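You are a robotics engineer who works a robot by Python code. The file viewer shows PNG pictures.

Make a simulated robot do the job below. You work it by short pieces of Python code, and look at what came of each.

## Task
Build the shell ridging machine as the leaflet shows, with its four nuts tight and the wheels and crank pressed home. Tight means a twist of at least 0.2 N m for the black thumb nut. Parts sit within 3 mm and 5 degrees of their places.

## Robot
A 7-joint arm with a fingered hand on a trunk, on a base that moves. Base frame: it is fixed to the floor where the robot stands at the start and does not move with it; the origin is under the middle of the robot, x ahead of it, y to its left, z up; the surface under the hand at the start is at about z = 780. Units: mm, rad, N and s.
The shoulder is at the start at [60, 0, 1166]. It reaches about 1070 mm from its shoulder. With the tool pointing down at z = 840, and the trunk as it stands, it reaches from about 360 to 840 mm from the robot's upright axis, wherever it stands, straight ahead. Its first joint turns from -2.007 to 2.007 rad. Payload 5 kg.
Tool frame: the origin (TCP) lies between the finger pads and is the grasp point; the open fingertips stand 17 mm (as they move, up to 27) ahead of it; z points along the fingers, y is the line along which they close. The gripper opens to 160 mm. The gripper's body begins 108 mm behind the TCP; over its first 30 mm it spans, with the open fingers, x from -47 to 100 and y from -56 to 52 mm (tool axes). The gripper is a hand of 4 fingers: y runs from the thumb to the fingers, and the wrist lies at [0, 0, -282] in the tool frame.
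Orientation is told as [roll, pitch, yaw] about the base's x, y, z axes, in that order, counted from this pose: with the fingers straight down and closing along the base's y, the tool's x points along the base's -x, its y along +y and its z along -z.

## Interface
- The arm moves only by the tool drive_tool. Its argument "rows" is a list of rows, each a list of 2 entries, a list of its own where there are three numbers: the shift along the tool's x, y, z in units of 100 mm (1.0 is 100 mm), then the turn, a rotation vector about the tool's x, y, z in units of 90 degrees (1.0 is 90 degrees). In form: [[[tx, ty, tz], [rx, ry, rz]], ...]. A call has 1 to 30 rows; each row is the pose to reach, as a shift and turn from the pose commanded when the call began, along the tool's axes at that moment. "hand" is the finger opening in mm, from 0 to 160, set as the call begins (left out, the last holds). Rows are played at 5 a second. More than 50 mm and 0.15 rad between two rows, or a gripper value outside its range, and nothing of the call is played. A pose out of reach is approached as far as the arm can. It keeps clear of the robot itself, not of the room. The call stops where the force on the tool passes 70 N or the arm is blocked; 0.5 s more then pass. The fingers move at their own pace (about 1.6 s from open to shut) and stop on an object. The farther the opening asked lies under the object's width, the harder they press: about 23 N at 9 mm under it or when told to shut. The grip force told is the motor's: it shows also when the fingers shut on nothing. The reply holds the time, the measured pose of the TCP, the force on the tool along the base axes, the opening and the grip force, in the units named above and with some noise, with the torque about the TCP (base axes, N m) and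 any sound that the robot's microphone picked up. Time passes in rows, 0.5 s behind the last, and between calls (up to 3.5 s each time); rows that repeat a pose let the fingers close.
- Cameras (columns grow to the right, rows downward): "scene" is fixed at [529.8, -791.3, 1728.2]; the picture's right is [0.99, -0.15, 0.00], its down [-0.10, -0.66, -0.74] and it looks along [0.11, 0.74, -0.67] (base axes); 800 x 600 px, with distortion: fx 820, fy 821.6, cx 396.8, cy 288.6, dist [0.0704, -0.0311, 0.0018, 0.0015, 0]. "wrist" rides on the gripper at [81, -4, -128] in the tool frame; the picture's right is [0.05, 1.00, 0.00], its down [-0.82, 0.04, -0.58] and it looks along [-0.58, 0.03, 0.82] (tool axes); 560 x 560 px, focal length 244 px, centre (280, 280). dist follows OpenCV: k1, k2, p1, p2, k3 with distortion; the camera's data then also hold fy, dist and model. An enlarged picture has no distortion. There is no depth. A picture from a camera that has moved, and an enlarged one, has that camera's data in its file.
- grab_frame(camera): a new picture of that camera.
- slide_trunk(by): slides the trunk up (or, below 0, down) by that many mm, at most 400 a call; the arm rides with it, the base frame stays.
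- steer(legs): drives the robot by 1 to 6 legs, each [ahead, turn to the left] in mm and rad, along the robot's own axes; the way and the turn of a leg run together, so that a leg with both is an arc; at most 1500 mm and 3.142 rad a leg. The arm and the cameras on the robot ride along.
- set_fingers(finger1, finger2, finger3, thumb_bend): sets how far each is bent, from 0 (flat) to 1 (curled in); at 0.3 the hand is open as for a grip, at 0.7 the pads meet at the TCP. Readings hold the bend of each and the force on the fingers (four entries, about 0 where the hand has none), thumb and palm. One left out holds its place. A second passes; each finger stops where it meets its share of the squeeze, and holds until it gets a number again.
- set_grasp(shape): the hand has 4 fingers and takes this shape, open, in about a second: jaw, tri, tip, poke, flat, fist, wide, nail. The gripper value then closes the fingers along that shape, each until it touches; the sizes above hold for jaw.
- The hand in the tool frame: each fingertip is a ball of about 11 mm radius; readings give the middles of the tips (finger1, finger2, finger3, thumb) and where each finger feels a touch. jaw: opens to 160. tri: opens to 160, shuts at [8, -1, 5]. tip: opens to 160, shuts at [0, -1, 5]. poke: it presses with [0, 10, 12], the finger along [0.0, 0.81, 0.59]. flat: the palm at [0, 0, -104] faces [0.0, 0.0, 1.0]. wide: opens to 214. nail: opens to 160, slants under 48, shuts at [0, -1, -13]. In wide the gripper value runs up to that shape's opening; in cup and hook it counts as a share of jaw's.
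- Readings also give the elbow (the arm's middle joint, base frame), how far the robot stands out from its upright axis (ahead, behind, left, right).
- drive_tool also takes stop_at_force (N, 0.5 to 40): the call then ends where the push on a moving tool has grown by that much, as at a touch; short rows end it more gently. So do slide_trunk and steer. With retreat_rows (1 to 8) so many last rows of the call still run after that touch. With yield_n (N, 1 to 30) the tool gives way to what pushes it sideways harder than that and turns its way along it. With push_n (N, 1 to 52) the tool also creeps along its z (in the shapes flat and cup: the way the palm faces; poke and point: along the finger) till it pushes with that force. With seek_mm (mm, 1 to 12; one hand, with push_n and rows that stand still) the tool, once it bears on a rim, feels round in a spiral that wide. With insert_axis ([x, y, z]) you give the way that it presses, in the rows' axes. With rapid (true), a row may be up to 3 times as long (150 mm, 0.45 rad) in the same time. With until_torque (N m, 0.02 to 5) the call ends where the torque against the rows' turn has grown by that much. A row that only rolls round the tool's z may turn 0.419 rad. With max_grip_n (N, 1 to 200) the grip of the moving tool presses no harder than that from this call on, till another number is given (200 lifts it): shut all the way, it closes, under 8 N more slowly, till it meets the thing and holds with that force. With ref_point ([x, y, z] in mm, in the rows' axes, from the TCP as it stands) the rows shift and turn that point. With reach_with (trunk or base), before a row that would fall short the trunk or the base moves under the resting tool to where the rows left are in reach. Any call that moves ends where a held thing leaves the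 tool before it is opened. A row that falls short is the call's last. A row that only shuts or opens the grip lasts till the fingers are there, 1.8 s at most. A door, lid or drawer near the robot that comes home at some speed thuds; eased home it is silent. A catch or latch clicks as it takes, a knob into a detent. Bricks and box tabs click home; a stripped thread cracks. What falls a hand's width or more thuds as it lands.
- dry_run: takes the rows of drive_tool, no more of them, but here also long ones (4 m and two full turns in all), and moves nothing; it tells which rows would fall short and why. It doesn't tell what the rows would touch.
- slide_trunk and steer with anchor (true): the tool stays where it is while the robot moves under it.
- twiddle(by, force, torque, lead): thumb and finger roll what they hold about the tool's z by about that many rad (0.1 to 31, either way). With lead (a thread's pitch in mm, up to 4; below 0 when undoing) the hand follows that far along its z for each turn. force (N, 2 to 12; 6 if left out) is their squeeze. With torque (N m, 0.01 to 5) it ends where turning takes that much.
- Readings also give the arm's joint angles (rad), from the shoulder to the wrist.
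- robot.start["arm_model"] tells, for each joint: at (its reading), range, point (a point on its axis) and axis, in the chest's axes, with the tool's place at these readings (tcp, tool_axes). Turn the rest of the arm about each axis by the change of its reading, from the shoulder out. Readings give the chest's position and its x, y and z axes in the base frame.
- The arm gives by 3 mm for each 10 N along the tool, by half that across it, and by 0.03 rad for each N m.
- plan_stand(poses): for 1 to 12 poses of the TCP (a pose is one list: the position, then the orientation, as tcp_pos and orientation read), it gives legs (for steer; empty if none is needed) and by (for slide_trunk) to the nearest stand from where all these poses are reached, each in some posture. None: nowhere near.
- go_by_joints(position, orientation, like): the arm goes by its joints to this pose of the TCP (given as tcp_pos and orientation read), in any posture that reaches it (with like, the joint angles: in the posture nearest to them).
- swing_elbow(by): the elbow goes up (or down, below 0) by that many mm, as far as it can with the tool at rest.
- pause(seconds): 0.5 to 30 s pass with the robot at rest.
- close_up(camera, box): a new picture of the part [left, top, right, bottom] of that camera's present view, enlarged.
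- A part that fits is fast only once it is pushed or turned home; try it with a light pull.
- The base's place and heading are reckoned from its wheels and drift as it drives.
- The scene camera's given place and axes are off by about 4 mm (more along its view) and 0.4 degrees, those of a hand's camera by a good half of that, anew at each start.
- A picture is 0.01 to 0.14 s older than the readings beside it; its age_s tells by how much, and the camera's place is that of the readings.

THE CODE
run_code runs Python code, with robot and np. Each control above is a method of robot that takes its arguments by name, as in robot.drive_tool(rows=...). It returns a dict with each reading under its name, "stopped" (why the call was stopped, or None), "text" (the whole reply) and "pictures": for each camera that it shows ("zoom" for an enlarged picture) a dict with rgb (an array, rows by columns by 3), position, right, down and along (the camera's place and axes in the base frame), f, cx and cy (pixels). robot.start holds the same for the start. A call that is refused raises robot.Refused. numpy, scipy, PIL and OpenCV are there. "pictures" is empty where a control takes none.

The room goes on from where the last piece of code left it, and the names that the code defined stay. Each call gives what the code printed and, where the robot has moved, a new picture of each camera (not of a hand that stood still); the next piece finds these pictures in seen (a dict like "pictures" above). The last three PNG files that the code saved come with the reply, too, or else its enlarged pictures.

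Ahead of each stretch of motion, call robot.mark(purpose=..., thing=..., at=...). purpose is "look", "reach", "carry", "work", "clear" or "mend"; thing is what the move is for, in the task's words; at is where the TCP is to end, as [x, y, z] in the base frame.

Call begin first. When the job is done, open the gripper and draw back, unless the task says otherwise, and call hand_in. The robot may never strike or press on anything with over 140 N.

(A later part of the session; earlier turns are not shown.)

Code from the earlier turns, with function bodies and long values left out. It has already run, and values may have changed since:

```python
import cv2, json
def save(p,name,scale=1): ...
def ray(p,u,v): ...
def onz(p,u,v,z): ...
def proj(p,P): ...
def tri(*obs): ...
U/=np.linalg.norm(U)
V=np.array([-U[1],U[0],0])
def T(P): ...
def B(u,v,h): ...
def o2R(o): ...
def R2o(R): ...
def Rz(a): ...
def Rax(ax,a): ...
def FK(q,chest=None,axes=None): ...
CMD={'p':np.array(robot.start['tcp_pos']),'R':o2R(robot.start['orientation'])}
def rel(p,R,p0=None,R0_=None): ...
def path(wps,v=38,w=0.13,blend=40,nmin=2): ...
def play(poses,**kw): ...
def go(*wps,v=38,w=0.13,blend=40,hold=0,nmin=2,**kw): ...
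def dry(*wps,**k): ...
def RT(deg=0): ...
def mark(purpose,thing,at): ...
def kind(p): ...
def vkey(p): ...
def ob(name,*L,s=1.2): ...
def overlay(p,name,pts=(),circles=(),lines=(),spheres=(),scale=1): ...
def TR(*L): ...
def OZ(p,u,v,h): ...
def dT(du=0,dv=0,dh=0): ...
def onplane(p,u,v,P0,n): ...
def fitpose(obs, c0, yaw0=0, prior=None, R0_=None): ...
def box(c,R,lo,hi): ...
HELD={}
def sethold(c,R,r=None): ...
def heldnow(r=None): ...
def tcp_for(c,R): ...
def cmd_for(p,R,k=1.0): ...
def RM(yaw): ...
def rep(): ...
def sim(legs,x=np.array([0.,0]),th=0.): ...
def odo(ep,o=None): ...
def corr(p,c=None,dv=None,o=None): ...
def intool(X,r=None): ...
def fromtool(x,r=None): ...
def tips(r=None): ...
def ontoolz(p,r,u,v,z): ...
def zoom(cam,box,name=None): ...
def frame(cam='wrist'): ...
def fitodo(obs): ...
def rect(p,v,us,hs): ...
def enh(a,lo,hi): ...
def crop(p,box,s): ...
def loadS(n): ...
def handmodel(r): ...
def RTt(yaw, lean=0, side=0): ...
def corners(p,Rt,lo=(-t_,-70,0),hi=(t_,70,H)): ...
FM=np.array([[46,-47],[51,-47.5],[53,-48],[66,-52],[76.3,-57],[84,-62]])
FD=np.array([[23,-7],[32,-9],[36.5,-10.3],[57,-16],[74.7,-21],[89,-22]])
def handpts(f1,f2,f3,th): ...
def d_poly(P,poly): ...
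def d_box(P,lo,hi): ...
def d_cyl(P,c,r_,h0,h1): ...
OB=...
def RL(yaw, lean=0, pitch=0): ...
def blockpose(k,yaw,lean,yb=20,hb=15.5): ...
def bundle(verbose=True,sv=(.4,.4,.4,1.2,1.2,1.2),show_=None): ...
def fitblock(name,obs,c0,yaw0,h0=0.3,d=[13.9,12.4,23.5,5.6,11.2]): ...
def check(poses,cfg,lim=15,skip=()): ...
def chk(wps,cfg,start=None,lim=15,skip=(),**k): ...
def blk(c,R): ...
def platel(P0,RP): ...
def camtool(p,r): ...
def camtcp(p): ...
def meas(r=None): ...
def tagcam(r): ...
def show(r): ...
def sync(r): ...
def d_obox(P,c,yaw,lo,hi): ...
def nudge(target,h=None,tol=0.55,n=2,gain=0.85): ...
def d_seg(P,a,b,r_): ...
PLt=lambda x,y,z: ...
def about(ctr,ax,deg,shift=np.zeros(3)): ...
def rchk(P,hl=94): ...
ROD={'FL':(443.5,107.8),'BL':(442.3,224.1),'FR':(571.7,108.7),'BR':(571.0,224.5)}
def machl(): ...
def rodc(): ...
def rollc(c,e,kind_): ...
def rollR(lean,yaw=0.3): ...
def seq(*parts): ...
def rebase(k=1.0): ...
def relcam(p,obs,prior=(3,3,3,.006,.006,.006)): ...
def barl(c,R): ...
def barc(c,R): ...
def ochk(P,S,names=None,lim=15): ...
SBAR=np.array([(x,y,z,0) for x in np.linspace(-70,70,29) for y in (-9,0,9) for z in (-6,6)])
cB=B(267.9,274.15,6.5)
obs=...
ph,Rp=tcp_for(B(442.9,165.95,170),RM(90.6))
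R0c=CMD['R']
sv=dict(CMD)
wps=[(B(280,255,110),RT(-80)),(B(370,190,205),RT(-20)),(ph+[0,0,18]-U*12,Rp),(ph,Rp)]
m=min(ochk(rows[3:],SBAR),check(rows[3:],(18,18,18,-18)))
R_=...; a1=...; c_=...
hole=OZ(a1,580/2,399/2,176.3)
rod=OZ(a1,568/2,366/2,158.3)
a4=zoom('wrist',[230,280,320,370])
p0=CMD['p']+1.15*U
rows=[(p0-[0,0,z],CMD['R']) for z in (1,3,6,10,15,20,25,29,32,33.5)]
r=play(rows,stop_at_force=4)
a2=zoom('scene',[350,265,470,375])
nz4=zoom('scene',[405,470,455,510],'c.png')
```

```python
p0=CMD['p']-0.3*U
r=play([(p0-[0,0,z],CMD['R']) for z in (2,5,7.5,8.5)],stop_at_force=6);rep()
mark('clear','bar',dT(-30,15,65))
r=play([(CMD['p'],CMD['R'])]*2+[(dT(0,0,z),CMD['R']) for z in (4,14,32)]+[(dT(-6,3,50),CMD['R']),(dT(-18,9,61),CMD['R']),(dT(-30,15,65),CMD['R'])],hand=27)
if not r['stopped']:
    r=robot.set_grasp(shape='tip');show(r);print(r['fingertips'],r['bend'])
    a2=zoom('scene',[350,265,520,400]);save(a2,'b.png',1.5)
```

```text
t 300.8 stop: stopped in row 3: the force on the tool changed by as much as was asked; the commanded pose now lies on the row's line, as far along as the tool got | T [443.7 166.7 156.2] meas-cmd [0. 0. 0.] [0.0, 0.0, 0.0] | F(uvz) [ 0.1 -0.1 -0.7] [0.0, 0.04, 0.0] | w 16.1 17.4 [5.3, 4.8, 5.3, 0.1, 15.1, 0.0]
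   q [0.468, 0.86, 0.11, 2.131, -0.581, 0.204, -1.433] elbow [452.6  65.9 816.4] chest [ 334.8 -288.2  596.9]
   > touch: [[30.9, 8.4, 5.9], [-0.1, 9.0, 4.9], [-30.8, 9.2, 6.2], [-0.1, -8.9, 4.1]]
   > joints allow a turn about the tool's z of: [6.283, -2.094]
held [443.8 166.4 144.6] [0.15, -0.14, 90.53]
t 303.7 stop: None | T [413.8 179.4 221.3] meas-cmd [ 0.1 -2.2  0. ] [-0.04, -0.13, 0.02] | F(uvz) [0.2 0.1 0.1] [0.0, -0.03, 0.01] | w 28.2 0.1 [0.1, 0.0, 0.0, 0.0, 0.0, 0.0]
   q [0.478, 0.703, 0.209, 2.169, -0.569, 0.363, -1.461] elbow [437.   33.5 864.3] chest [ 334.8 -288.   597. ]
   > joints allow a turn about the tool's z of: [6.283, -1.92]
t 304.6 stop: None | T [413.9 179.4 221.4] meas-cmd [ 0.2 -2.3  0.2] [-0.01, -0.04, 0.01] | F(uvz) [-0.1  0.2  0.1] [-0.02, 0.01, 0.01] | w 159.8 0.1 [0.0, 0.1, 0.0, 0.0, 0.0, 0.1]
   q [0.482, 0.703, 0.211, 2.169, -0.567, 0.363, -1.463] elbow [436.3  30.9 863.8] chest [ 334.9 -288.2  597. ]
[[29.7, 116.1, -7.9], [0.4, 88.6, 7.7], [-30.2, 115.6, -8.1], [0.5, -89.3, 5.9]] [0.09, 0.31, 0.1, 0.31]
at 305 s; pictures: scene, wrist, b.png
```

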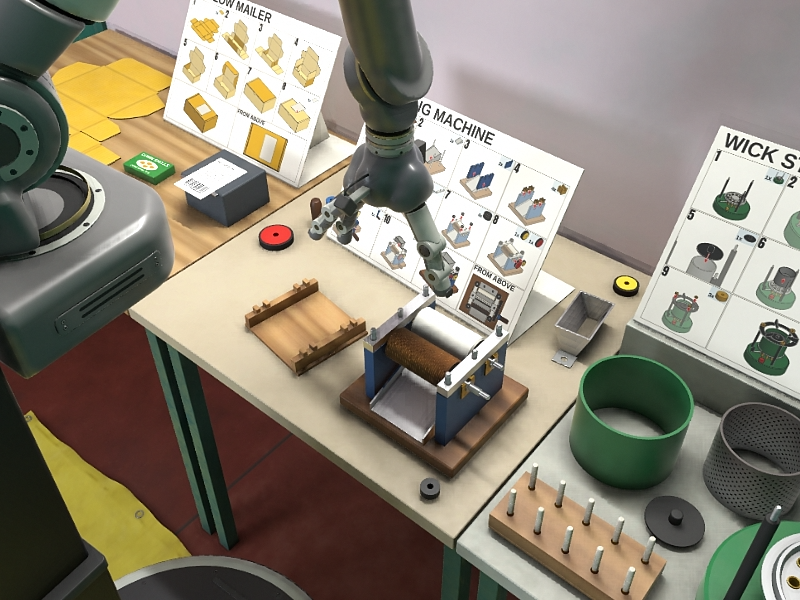

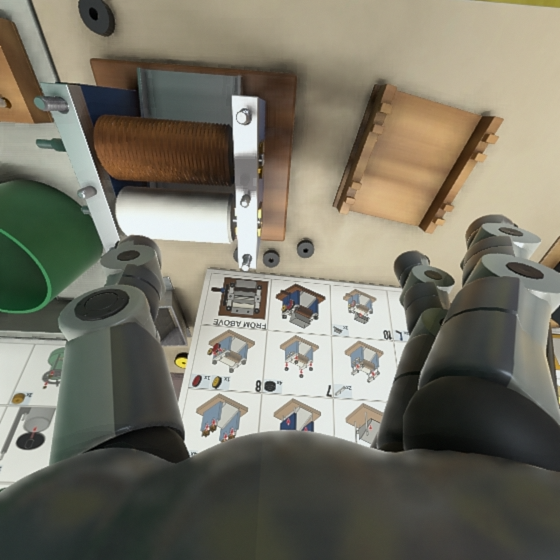

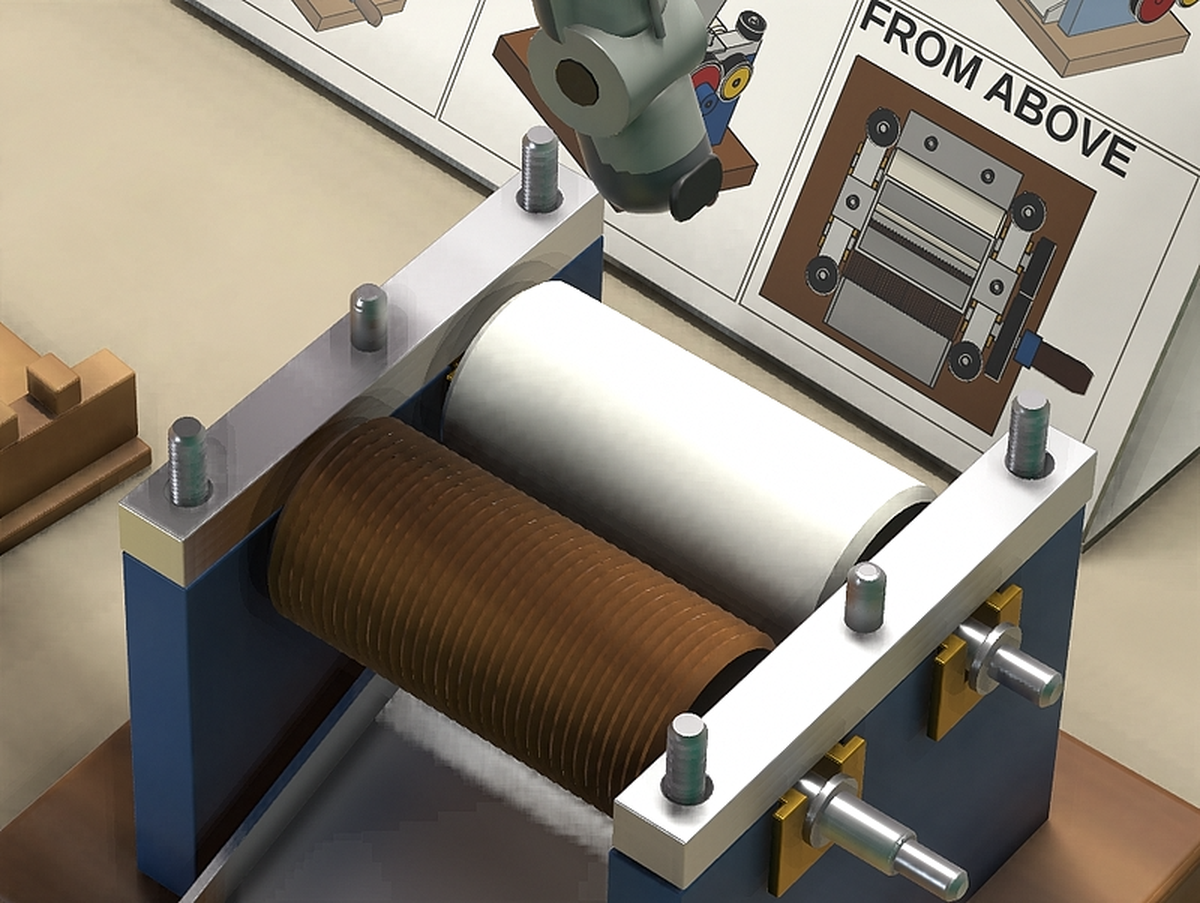

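```python
FY=[-1,11,17.5,44,68,90,116];FZ=[2,6,6,6,7,7,-8];FD=np.vstack([FD[:6],[108,-34]]);FM=np.vstack([FM[:6],[90,-69]])
OB['barL']=lambda P:d_obox(P,(442.9,165.95,124.3),0.6,(-9,-70,0),(9,70,12))
OB['pinL']=lambda P:d_cyl(P,(442.9,166),3.7,130,150.5);OB['pinR']=lambda P:d_cyl(P,(571.5,166.8),3.7,130,150.5)
OB['wick']=lambda P:d_box(P,(700,45,0),(900,135,70))
NUT={1:(366.7,277.4),2:(419.6,298.6),3:(465.7,294.7),4:(600.4,40.0)}
for i,c in NUT.items(): OB['nut%d'%i]=(lambda c:lambda P:d_cyl(P,c,13,0,13.3))(c)
for n,c in ROD.items(): OB['rod'+n]=(lambda c:lambda P:d_cyl(P,c,4,23,157))(c)
def nutc(c,R=np.eye(3)): return [(c+R[:,2]*z,R[:,2],r_) for z,r_ in ((6.5,13),(6.5,4.2),(-6.5,13))]
overlay(nz4,'a.png',circles=nutc(B(600.4,40,6.8)))
overlay(a2,'b.png',lines=barl(B(442.9,165.95,130.3),RM(90.6))+barl(B(571.35,166.6,130.3),RM(90.35)),circles=rodc(),scale=1.5)
a1=zoom('wrist',[230,200,350,320]);overlay(a1,'c.png',circles=sum([nutc(B(*NUT[i],6.8)) for i in (1,2,3)],[])+rodc(),scale=1.5)
for i,ys in {1:(-20,0,15),2:(-60,-40,-20,0,20,40,140,160),3:(-200,-180,-160,-20,0,20),4:(30,45,55)}.items():
    for y in ys:
        print(i,y,end=' ');sk=['nut%d'%j for j in range(1,i+1)]+['table'];check([(B(*NUT[i],h),RT(y)) for h in (19.5,30,45,70)],(116,27,116,-29.5),10,sk)
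```

```text
1 -20 clear: {'leaf': (5.4, 'f3', [367.0, 277.0, 20.0]), 'plateL': (8.8, 'thumb', [367.0, 277.0, 20.0]), 'base': (-5.0, 'thumb', [367.0, 277.0, 20.0]), 'barL': (8.7, 'thumb', [367.0, 277.0, 70.0])}
1 0 clear: {'base': (6.0, 'thumb', [367.0, 277.0, 20.0]), 'nut2': (5.9, 'thumb', [367.0, 277.0, 20.0])}
1 15 clear: {'plateL': (8.0, 'palm', [367.0, 277.0, 20.0]), 'barL': (7.7, 'palm', [367.0, 277.0, 20.0]), 'nut2': (2.1, 'thumb', [367.0, 277.0, 20.0])}
2 -60 clear: {'leaf': (-11.7, 'f3', [420.0, 299.0, 70.0]), 'plateL': (-4.2, 'thumb', [420.0, 299.0, 20.0]), 'base': (-3.5, 'thumb', [420.0, 299.0, 20.0]), 'rodBL': (5.0, 'thumb', [420.0, 299.0, 70.0]), 'barL': (-3.9, 'thumb', [420.0, 299.0, 70.0])}
2 -40 clear: {'leaf': (-12.9, 'f3', [420.0, 299.0, 30.0]), 'plateL': (2.6, 'palm', [420.0, 299.0, 20.0]), 'base': (4.0, 'thumb', [420.0, 299.0, 20.0]), 'rodBL': (7.9, 'palm', [420.0, 299.0, 20.0]), 'barL': (0.8, 'palm', [420.0, 299.0, 30.0]), 'nut3': (2.7, 'thumb', [420.0, 299.0, 20.0])}
2 -20 clear: {'leaf': (-11.4, 'f3', [420.0, 299.0, 30.0]), 'plateL': (3.6, 'palm', [420.0, 299.0, 20.0]), 'barL': (2.7, 'palm', [420.0, 299.0, 20.0]), 'nut3': (-5.5, 'thumb', [420.0, 299.0, 20.0])}
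2 0 clear: {'rodBL': (-1.1, 'cam', [420.0, 299.0, 30.0]), 'barL': (4.2, 'cam', [420.0, 299.0, 20.0]), 'nut3': (-7.5, 'thumb', [420.0, 299.0, 20.0])}
2 20 clear: {'rodBL': (4.0, 'cam', [420.0, 299.0, 30.0]), 'white': (3.0, 'cam', [420.0, 299.0, 20.0]), 'cradle': (4.1, 'f1', [420.0, 299.0, 20.0]), 'barL': (4.2, 'cam', [420.0, 299.0, 20.0]), 'nut3': (-2.0, 'thumb', [420.0, 299.0, 20.0])}
2 40 clear: {'plateL': (9.0, 'palm', [420.0, 299.0, 20.0]), 'base': (8.7, 'f2', [420.0, 299.0, 20.0]), 'white': (7.3, 'cam', [420.0, 299.0, 20.0]), 'barL': (7.4, 'cam', [420.0, 299.0, 20.0]), 'nut3': (7.5, 'thumb', [420.0, 299.0, 20.0])}
2 140 clear: {'plateL': (-10.4, 'f3', [420.0, 299.0, 30.0]), 'chute': (-11.5, 'f3', [420.0, 299.0, 20.0]), 'base': (-7.5, 'f1', [420.0, 299.0, 20.0]), 'rodBL': (-2.2, 'f3', [420.0, 299.0, 20.0]), 'white': (-18.8, 'f3', [420.0, 299.0, 70.0]), 'barL': (-10.4, 'f3', [420.0, 299.0, 45.0]), 'nut3': (4.7, 'f2', [420.0, 299.0, 20.0])}
2 160 clear: {'plateL': (2.6, 'palm', [420.0, 299.0, 20.0]), 'chute': (3.8, 'f3', [420.0, 299.0, 70.0]), 'base': (-7.5, 'f3', [420.0, 299.0, 20.0]), 'barL': (1.4, 'palm', [420.0, 299.0, 30.0]), 'nut3': (-3.6, 'f2', [420.0, 299.0, 20.0]), 'white': (6.7, 'f3', [420.0, 299.0, 70.0])}
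3 -200 clear: {'plateR': (-11.9, 'f3', [466.0, 295.0, 70.0]), 'chute': (1.5, 'f3', [466.0, 295.0, 45.0]), 'base': (-7.5, 'f3', [466.0, 295.0, 20.0]), 'rodBL': (6.8, 'block', [466.0, 295.0, 20.0]), 'rodBR': (-7.5, 'f3', [466.0, 295.0, 70.0]), 'white': (2.5, 'f3', [466.0, 295.0, 70.0]), 'barR': (1.9, 'f3', [466.0, 295.0, 70.0])}
3 -180 clear: {'base': (-5.5, 'f3', [466.0, 295.0, 20.0])}
3 -160 clear: {'leaf': (9.0, 'f1', [466.0, 295.0, 20.0]), 'hopper': (8.7, 'f1', [466.0, 295.0, 20.0]), 'plateL': (2.9, 'palm', [466.0, 295.0, 20.0]), 'rodBL': (10.0, 'palm', [466.0, 295.0, 45.0]), 'barL': (1.6, 'palm', [466.0, 295.0, 30.0])}
3 -20 clear: {'leaf': (-10.9, 'f3', [466.0, 295.0, 30.0]), 'rodBL': (-2.2, 'cam', [466.0, 295.0, 30.0]), 'white': (4.0, 'cam', [466.0, 295.0, 20.0]), 'barL': (4.2, 'cam', [466.0, 295.0, 20.0])}
3 0 clear: {'plateL': (9.1, 'palm', [466.0, 295.0, 20.0]), 'rodBL': (7.5, 'cam', [466.0, 295.0, 30.0]), 'white': (0.0, 'cam', [466.0, 295.0, 20.0]), 'barL': (4.3, 'cam', [466.0, 295.0, 20.0])}
3 20 clear: {'plateL': (2.5, 'palm', [466.0, 295.0, 20.0]), 'rodBL': (6.2, 'palm', [466.0, 295.0, 45.0]), 'white': (0.1, 'cam', [466.0, 295.0, 20.0]), 'barL': (-0.7, 'palm', [466.0, 295.0, 20.0])}
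4 30 clear: {'rodFR': (3.9, 'block', [600.0, 40.0, 20.0])}
4 45 clear: {'plateR': (9.9, 'palm', [600.0, 40.0, 20.0]), 'base': (2.7, 'thumb', [600.0, 40.0, 20.0]), 'barR': (9.3, 'palm', [600.0, 40.0, 30.0])}
4 55 clear: {'plateR': (3.7, 'palm', [600.0, 40.0, 20.0]), 'base': (-3.0, 'thumb', [600.0, 40.0, 20.0]), 'barR': (2.9, 'palm', [600.0, 40.0, 20.0])}
at 305 s; pictures: a.png, b.png, c.png
```

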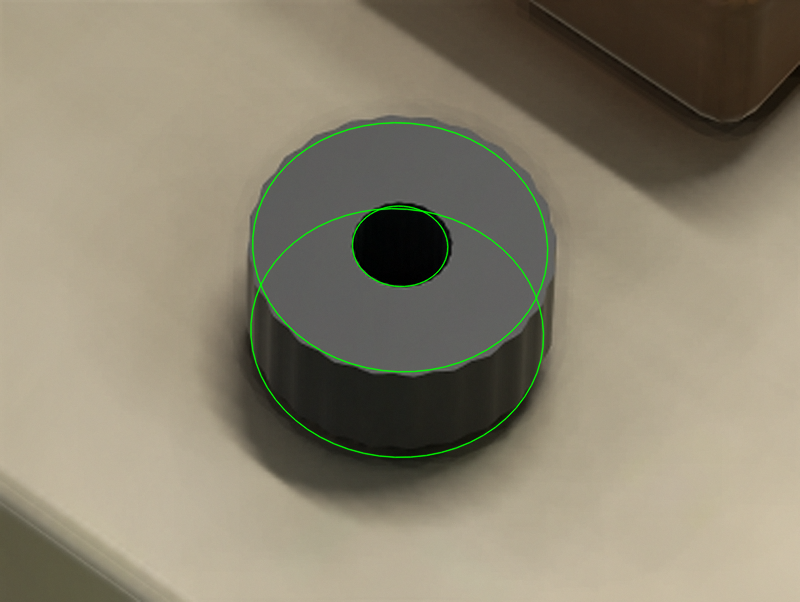

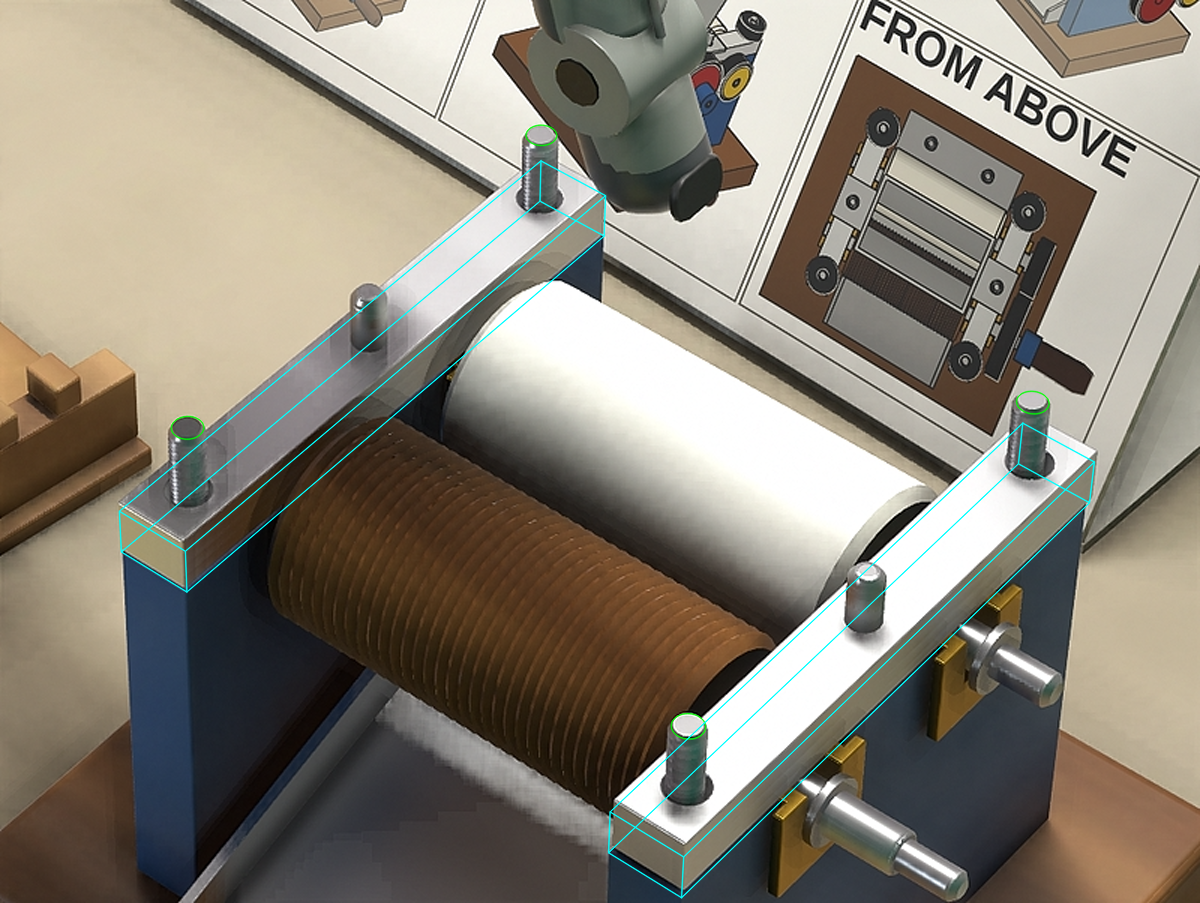

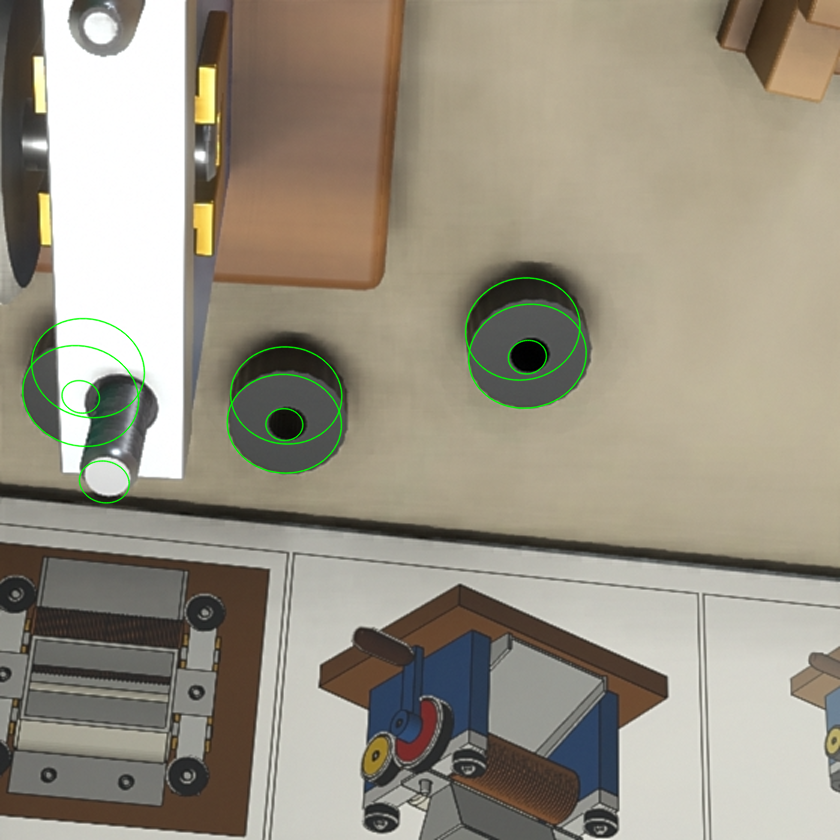

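```python
for i,c in NUT.items(): OB['nut%d'%i]=(lambda c:lambda P:d_cyl(P,c,13.5,0,12.8))(c)
def nutc(c,R=np.eye(3)): return [(c+R[:,2]*z,R[:,2],r_) for z,r_ in ((6,13.5),(6,4.3),(-6,13.5))]
rebase(0.7)
Rg=RT(2);pg=B(*NUT[1],19.5)
wps=[(B(372,262,190),RT(1)),(B(*NUT[1],110),Rg),(B(*NUT[1],42),Rg)]
m=chk(wps,(116,28,116,-30.5));chk(wps[:1],(116,88,116,-89))
if m>5:
    mark('reach','black thumb nut',pg)
    r=go(*wps,hand=36,max_grip_n=10);print(r['fingertips'])
    a1=zoom('wrist',[190,160,370,340]);overlay(a1,'a.png',circles=nutc(B(*NUT[1],6.5)),scale=1.5)
```

```text
clear: {'rodBL': (14.7, 'palm', [367.0, 277.0, 42.0]), 'base': (12.1, 'thumb', [367.0, 277.0, 42.0]), 'barL': (14.7, 'palm', [367.0, 277.0, 42.0])}
clear: {}
t 306.9 stop: None | T [366.  276.1  39.8] meas-cmd [-0.7 -1.3 -2.2] [-0.38, -0.11, 0.19] | F(uvz) [-0.6  0.2  0.3] [0.03, 0.0, 0.02] | w 40.1 0.9 [0.0, 0.0, 0.0, 0.0, 0.0, 0.0]
   q [0.283, 1.229, 0.147, 1.669, -0.593, 0.333, -1.358] elbow [405.4 141.6 689.7] chest [ 334.8 -288.2  597.1]
   > joints allow a turn about the tool's z of: [5.934, -2.094]
[[29.7, 123.8, -15.2], [-0.1, 28.1, 6.5], [-29.8, 124.1, -14.7], [0.4, -35.4, 4.1]]
at 307 s; pictures: scene, wrist, a.png
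```

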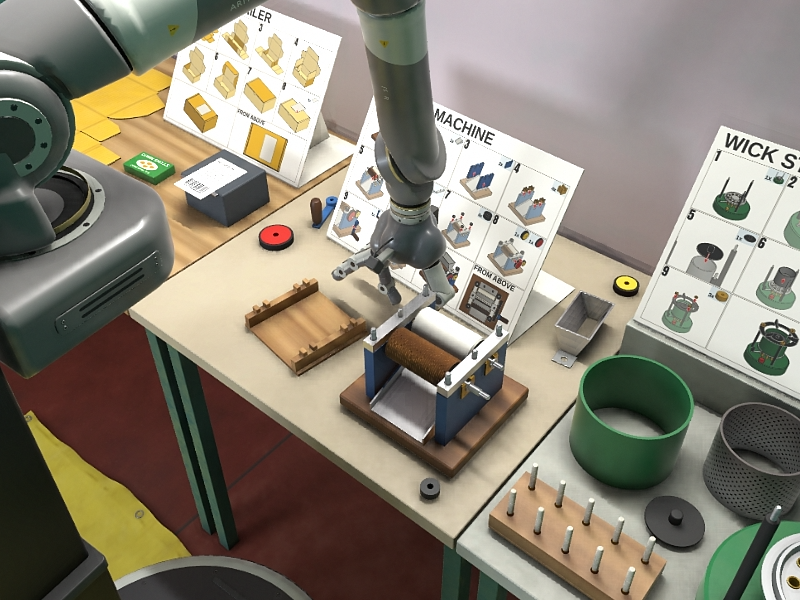

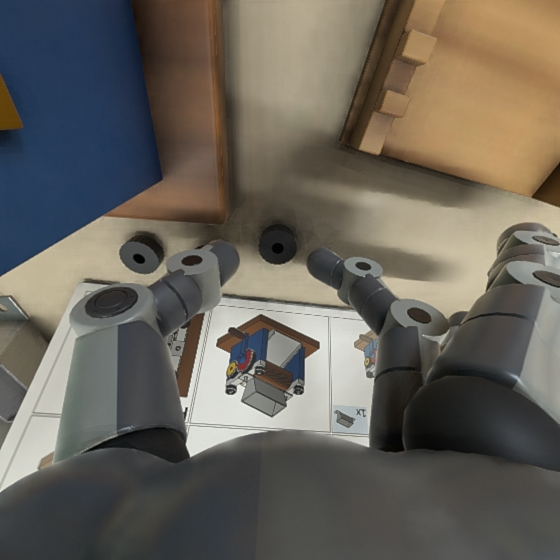

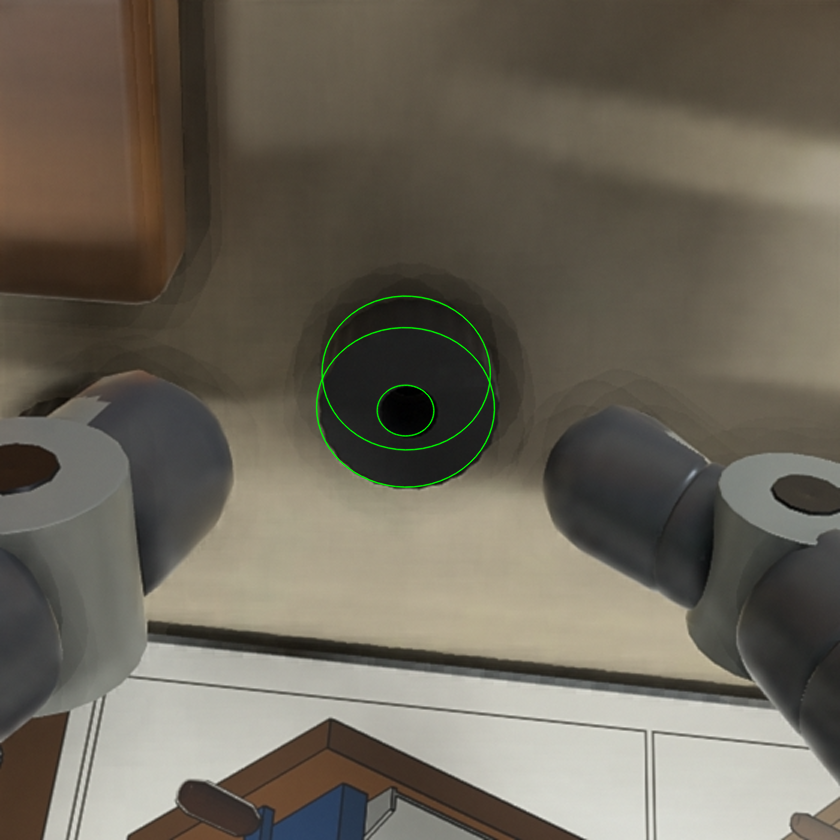

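```python
FY=[-1,11,17.5,44,68,90,116,124];FZ=[2,6,6,6,7,7,-8,-15];FD=np.vstack([FD[:7],[110,-38]]);FM=np.vstack([FM[:7],[89,-70]])
def bright(p,g=0.55):
    q=dict(p);q['rgb']=(255*(np.asarray(p['rgb'])/255.)**g).astype(np.uint8);return q
X=B(*OZ(a1,407/1.5,411/1.5,12.5));pc,Rc=camtcp(a1);ct=Rc.T@(X-pc);print(T(X),'top in tool',ct)
d=ct-[0,-0.5,6.0];pg=CMD['p']+CMD['R']@d
r=go((CMD['p']+CMD['R']@np.array([d[0],d[1],4]),None),(pg,None),v=7,blend=3,stop_at_force=4);print(r['touch'],r['fingertips'])
r=play([(CMD['p'],CMD['R'])]*4,hand=16,max_grip_n=10);print(r['fingertips'])
a1=zoom('wrist',[220,200,340,320]);save(bright(a1),'a.png',1.5)
```

```text
[366.4 277.5  12.5] top in tool [-1.6 -0.4 27.2]
t 308.6 stop: None | T [366.1 278.4  20.3] meas-cmd [-0.4 -0.6 -0.5] [-0.38, -0.11, 0.25] | F(uvz) [-0.2  0.2 -0.4] [-0.04, 0.03, -0.02] | w 36.5 0.1 [0.0, 0.1, 0.0, 0.0, 0.0, 0.0]
   q [0.278, 1.279, 0.14, 1.627, -0.595, 0.325, -1.353] elbow [404.1 145.2 670.8] chest [ 335.  -288.1  597. ]
   > joints allow a turn about the tool's z of: [5.934, -2.094]
Traceback (most recent call last):
  File "code153", line 6, in <module>
    r=go((CMD['p']+CMD['R']@np.array([d[0],d[1],4]),None),(pg,None),v=7,blend=3,stop_at_force=4);print(r['touch'],r['fingertips'])
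                                                                                                       ~^^^^^^^^^
KeyError: 'touch'
at 309 s; pictures: scene, wrist
```

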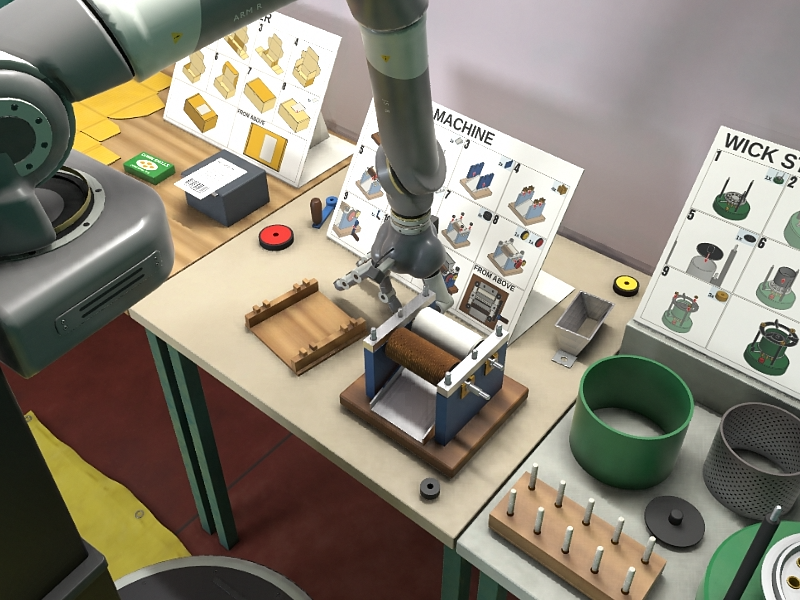

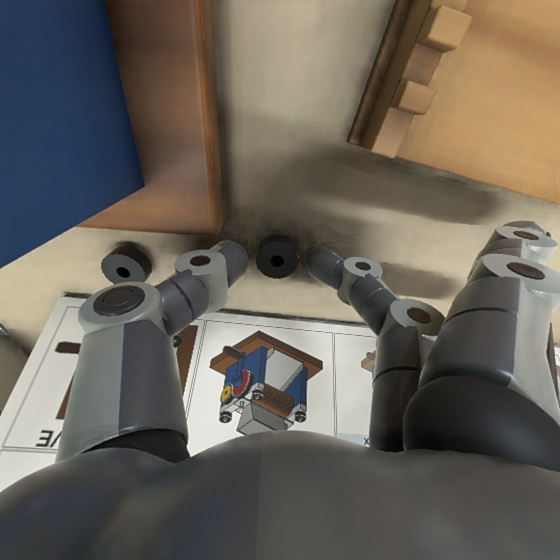

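```python
a1=zoom('wrist',[220,200,340,320])
def nutfit(p,z0,name=None,show=True):
    # fits the nut's hole (darkest blob) and returns its pixel centre
    g=cv2.GaussianBlur(np.asarray(p['rgb']).astype(np.float32).mean(2),(0,0),2)
    pc,Rc=camtcp(p);u,v=proj(corr(p),pc+Rc@np.array([0,0,z0]));w=int(p['f']/160*8)
    y0,x0=int(v)-w,int(u)-w;s=g[y0:y0+2*w,x0:x0+2*w];th=(s.min()+np.median(s))/2
    n,lab,st,ce=cv2.connectedComponentsWithStats((s<th).astype(np.uint8));i=lab.flat[s.argmin()]
    return ce[i][0]+x0,ce[i][1]+y0,st[i][2],st[i][3]
u,v,w_,h_=nutfit(a1,7);print(u,v,w_,h_)
X=B(*OZ(a1,u,v,12.5));pc,Rc=camtcp(a1);ct=Rc.T@(X-pc);print(T(X),ct)
overlay(bright(a1),'a.png',circles=nutc(X-[0,0,6]),scale=1.5)
p1=CMD['p']+CMD['R']@np.array([np.clip(ct[0],-1,1),0,2.2])
r=play([((CMD['p']+p1)/2,CMD['R']),(p1,CMD['R'])],stop_at_force=4)
r=play([(CMD['p'],CMD['R'])]*4,hand=16,max_grip_n=10);print(r['fingertips'])
a1=zoom('wrist',[220,200,340,320]);save(bright(a1),'b.png',1.5)
```

```text
266.37490494296577 284.3809885931559 62 54
[366.5 278.9  12.5] [-0.6 -0.4  7.7]
t 309.7 stop: stopped in row 2: the force on the tool changed by as much as was asked; the commanded pose now lies on the row's line, as far along as the tool got | T [366.8 278.5  19.7] meas-cmd [0. 0. 0.] [0.0, 0.0, 0.0] | F(uvz) [0.6 0.7 0.5] [-0.02, 0.01, -0.01] | w 37.1 0.1 [0.0, 0.1, 0.0, 0.1, 0.0, 0.0]
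   q [0.276, 1.281, 0.14, 1.625, -0.595, 0.325, -1.351] elbow [403.7 148.8 667.7] chest [ 334.8 -288.1  597. ]
   > joints allow a turn about the tool's z of: [5.934, -2.094]
t 311.5 stop: None | T [366.7 278.6  19.7] meas-cmd [-0.1  0.1 -0. ] [-0.0, 0.01, 0.0] | F(uvz) [ 0.   0.4 -0.1] [-0.02, -0.01, -0.03] | w 24.2 9.6 [0.0, 7.9, 0.0, 0.0, 8.1, 0.0]
   q [0.278, 1.281, 0.14, 1.625, -0.595, 0.325, -1.351] elbow [404.1 143.2 668.2] chest [ 334.8 -288.1  597. ]
   > mean force: [-0.18, 0.16, 0.07]
   > touch: [-, [1.2, 13.3, 5.6], -, [1.0, -14.4, 3.2]]
   > joints allow a turn about the tool's z of: [5.934, -2.094]
[[30.0, 102.1, 2.0], [0.2, 21.2, 6.0], [-30.3, 97.4, 2.6], [0.2, -23.8, 3.6]]
at 312 s; pictures: scene, wrist, a.png, b.png
```

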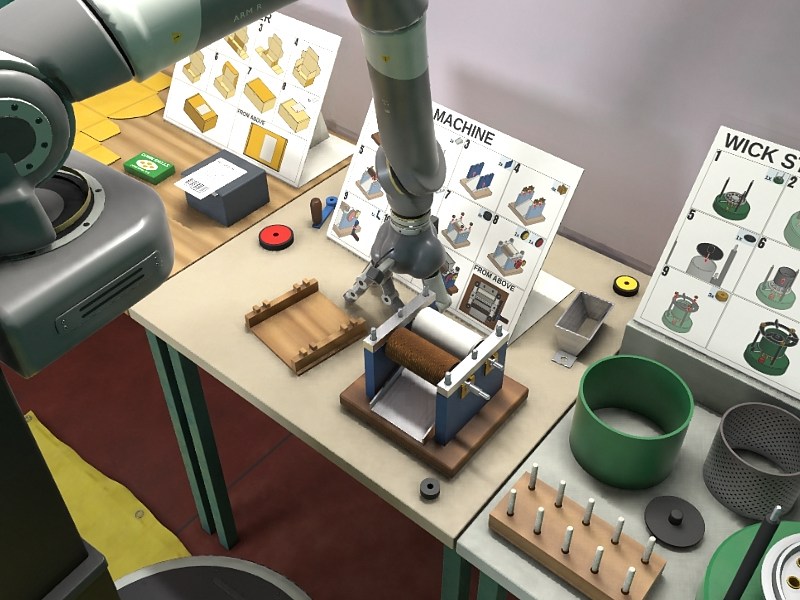

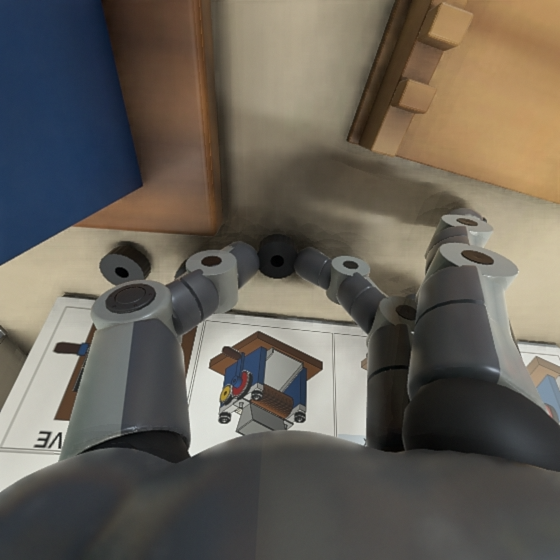

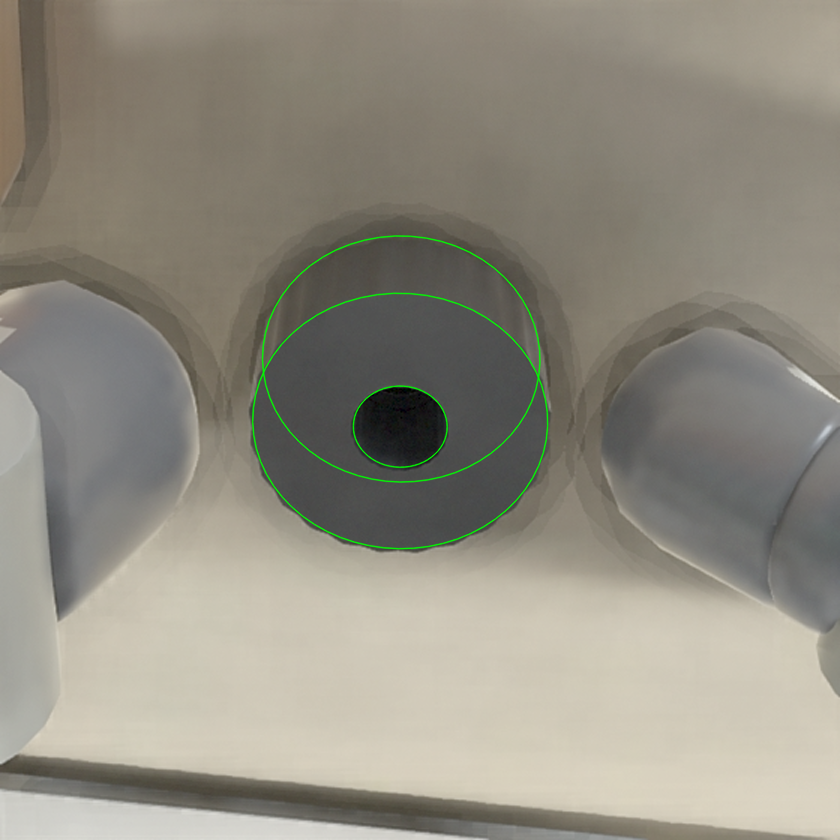

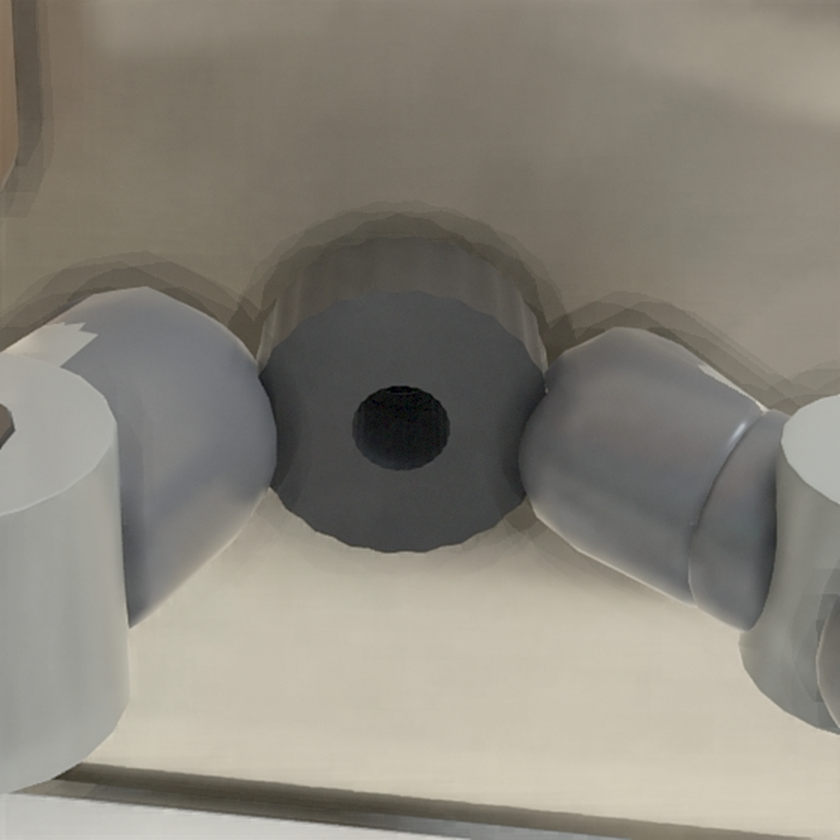

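```python
def nutin(p,z=6.3):
    u,v,w_,h_=nutfit(p,z);x=ontoolz(p,p,u,v,z);print('nut top in tool',x,'blob',w_,h_);return x
nt=nutin(a1)
def carrynut(rod,yaw,via,hov=5.5):
    Rp=RT(yaw);ph=B(*ROD[rod],157+hov+13)-Rp@nt
    p0=CMD['p'];R0c=CMD['R'];rows=[(p0+[0,0,z],R0c) for z in (2,8,18)]
    sv=dict(CMD);CMD['p']=rows[-1][0]
    rows+=path(list(via)+[(ph+[0,0,22],Rp),(ph,Rp)],w=0.14)[1:];CMD.update(sv)
    m=min(check(rows[2:],(100,22,100,-24),12,['nut%d'%j for j in range(1,5)]+['table']),check(rows[2:],(124,22,124,-24),12,['nut%d'%j for j in range(1,5)]+['table']))
    return rows,m,ph
OB.pop('nut1')
rows,m,ph=carrynut('FL',-30,[(B(364,272,130),RT(0)),(B(400,170,205),RT(-18))])
if m>4:
    mark('carry','black thumb nut',ph-[0,0,6]);r=play(rows);print(r['fingertips'])
    a1=zoom('wrist',[220,190,340,310]);a2=zoom('scene',[345,295,405,350])
    x=nutin(a1);pc,Rc=camtcp(a1);cn=pc+Rc@(x+[0,0,6]);print(T(cn))
    overlay(bright(a1),'a.png',circles=nutc(cn)+rodc(),lines=barl(B(442.9,165.95,130.3),RM(90.6)),scale=1.6);overlay(bright(a2,.7),'b.png',circles=nutc(cn)+rodc(),scale=1.4)
```

```text
nut top in tool [ 0.3 -0.3  6.3] blob 63 54
clear: {'barL': (11.8, 'palm', [367.0, 278.0, 38.0])}
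clear: {'barL': (11.8, 'palm', [367.0, 278.0, 38.0])}
t 314.6 stop: None | T [443.3 106.9 181.2] meas-cmd [-0.1 -1.3 -0.6] [-0.03, 0.05, 0.15] | F(uvz) [ 0.1  0.2 -0.6] [0.01, 0.0, -0.03] | w 24.2 10.1 [0.1, 7.8, 0.0, 0.0, 8.1, 0.0]
   q [0.454, 0.754, 0.042, 2.316, -0.391, 0.089, -1.049] elbow [440.5  42.3 850.4] chest [ 334.7 -288.1  597.1]
   > touch: [-, [1.4, 12.8, 6.4], -, [0.1, -14.4, 4.5]]
   > joints allow a turn about the tool's z of: [5.934, -2.793]
[[30.0, 102.1, 2.0], [-0.3, 20.7, 6.5], [-29.9, 96.1, 4.1], [0.2, -23.8, 3.6]]
nut top in tool [-0.2 -0.8  6.3] blob 53 49
[444.1 106.7 168.9]
at 315 s; pictures: scene, wrist, a.png, b.png
```

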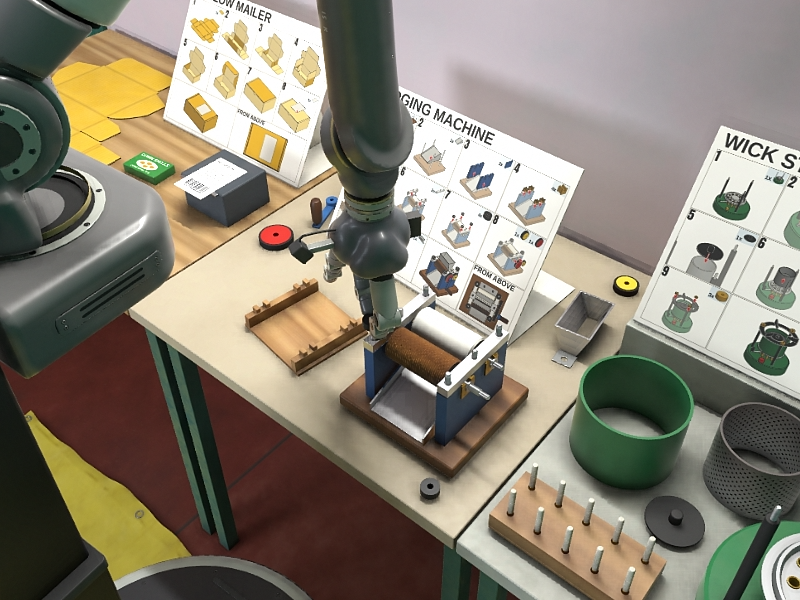

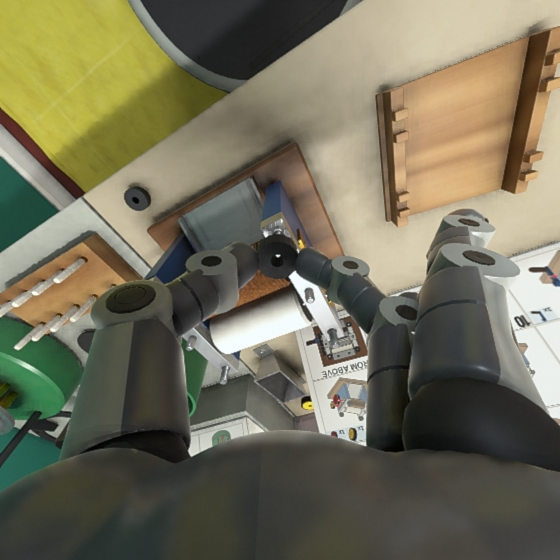

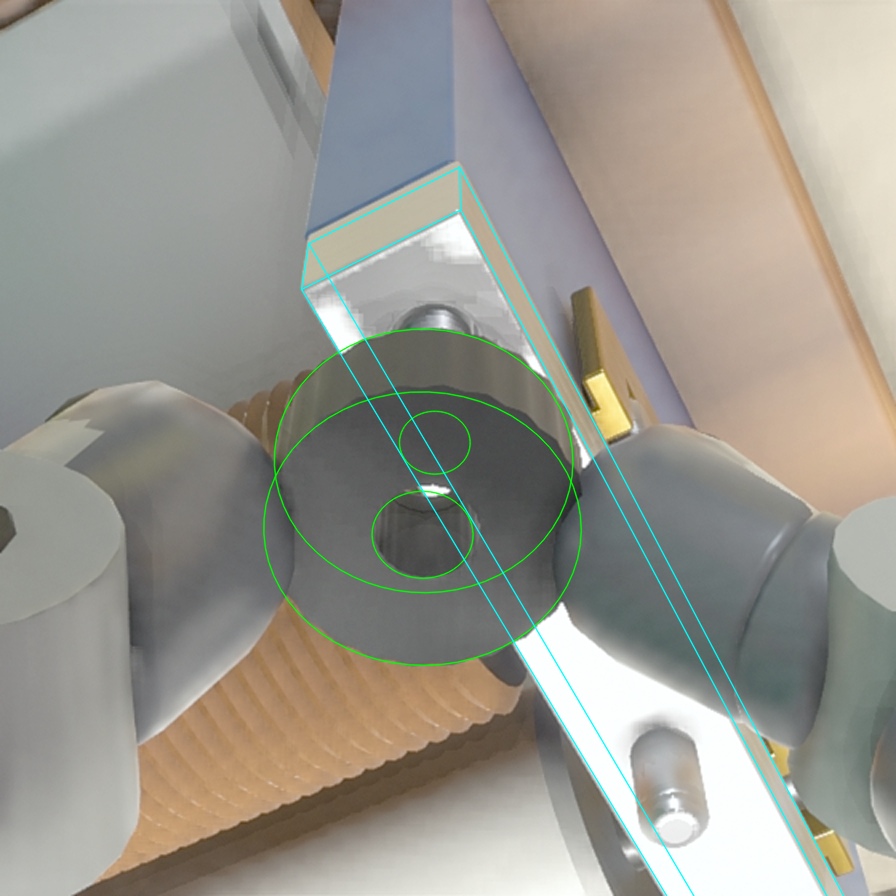

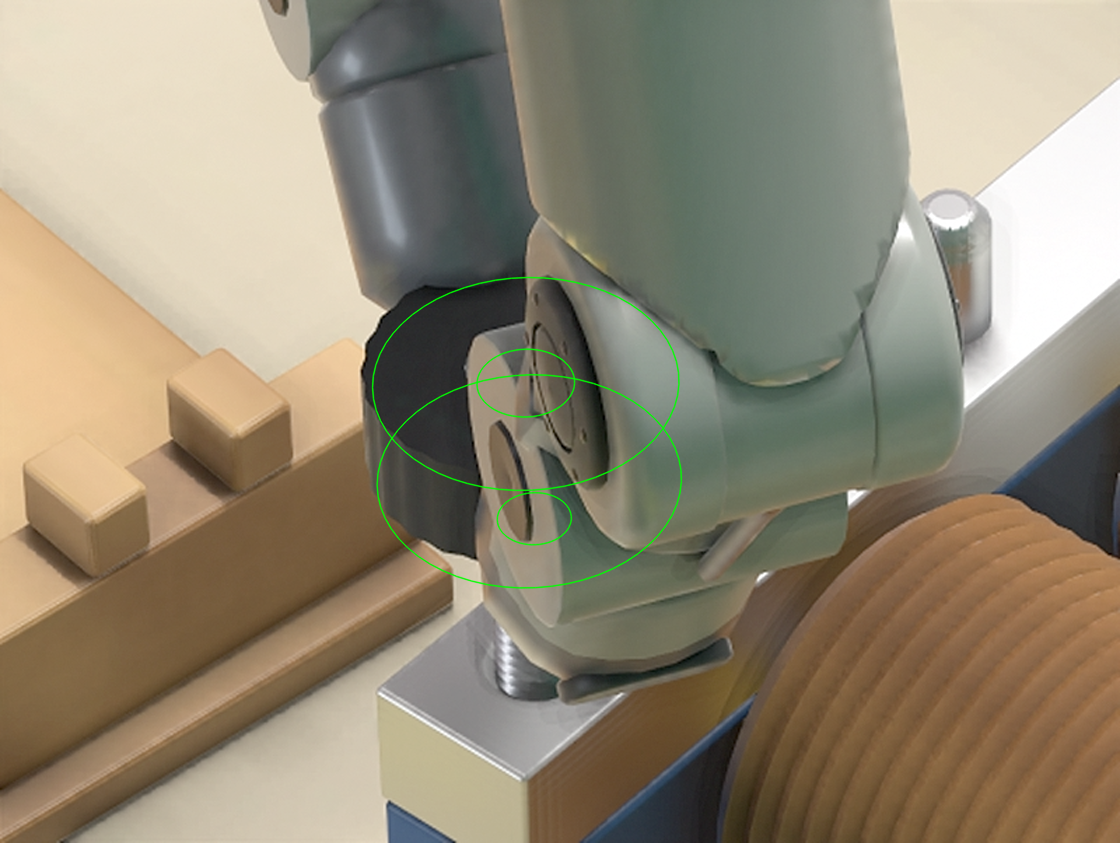

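```python
print(OZ(a1,437/1.6,332/1.6,136.3),OZ(a1,428/1.6,531/1.6,175))
p0=CMD['p']+0.3*U+1.1*V
r=play([(p0-[0,0,z],CMD['R']) for z in (0.5,2.5,4.5,6,7.5,9,10.5)],stop_at_force=4);print(r['text'][-400:])
a1=zoom('wrist',[220,190,340,310]);a2=zoom('scene',[345,295,405,350])
pc,Rc=camtcp(a1);cn=pc+Rc@(nt+[0,0,6]);print(T(cn))
overlay(bright(a1),'a.png',circles=nutc(cn)+rodc(),lines=barl(B(442.9,165.95,130.3),RM(90.6)),scale=1.6);overlay(bright(a2,.7),'b.png',circles=nutc(cn)+rodc(),scale=1.4)
```

```text
[442.5 106.4 136.3] [443.4 106.6 175. ]
t 316.4 stop: None | T [442.4 110.  170.7] meas-cmd [-1.3  0.6 -0.6] [-0.07, -0.11, -0.01] | F(uvz) [ 1.5 -0.5  0.1] [-0.04, -0.02, -0.01] | w 24.0 10.2 [0.1, 7.5, 0.1, 0.0, 9.9, 0.0]
   q [0.44, 0.784, 0.031, 2.3, -0.387, 0.072, -1.038] elbow [439.2  50.9 841.6] chest [ 335.1 -288.3  597.1]
   > touch: [-, [2.7, 12.3, 6.0], -, [0.2, -13.9, 4.2]]
   > joints allow a turn about the tool's z of: [5.934, -2.793]
ngles: [0.44, 0.784, 0.031, 2.3, -0.387, 0.072, -1.038]
elbow: [568.5, -24.8, 1621.6]
joints allow a turn about the tool's z of: [5.934, -2.793]
trunk travel left (down, up): [-984.0, 6.0]
robot x, y, heading: [244.9, -166.3, 0.789]
stands out: [488.0, 302.0, 345.0, 345.0]
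chest position: [244.2, -168.8, 1377.1]
chest axes: [[0.7068, 0.7075, 0.0], [-0.7075, 0.7068, 0.0002], [0.0001, -0.0001, 1.0]]
[442.5 109.5 158.4]
at 316 s; pictures: scene, wrist, a.png, b.png
```

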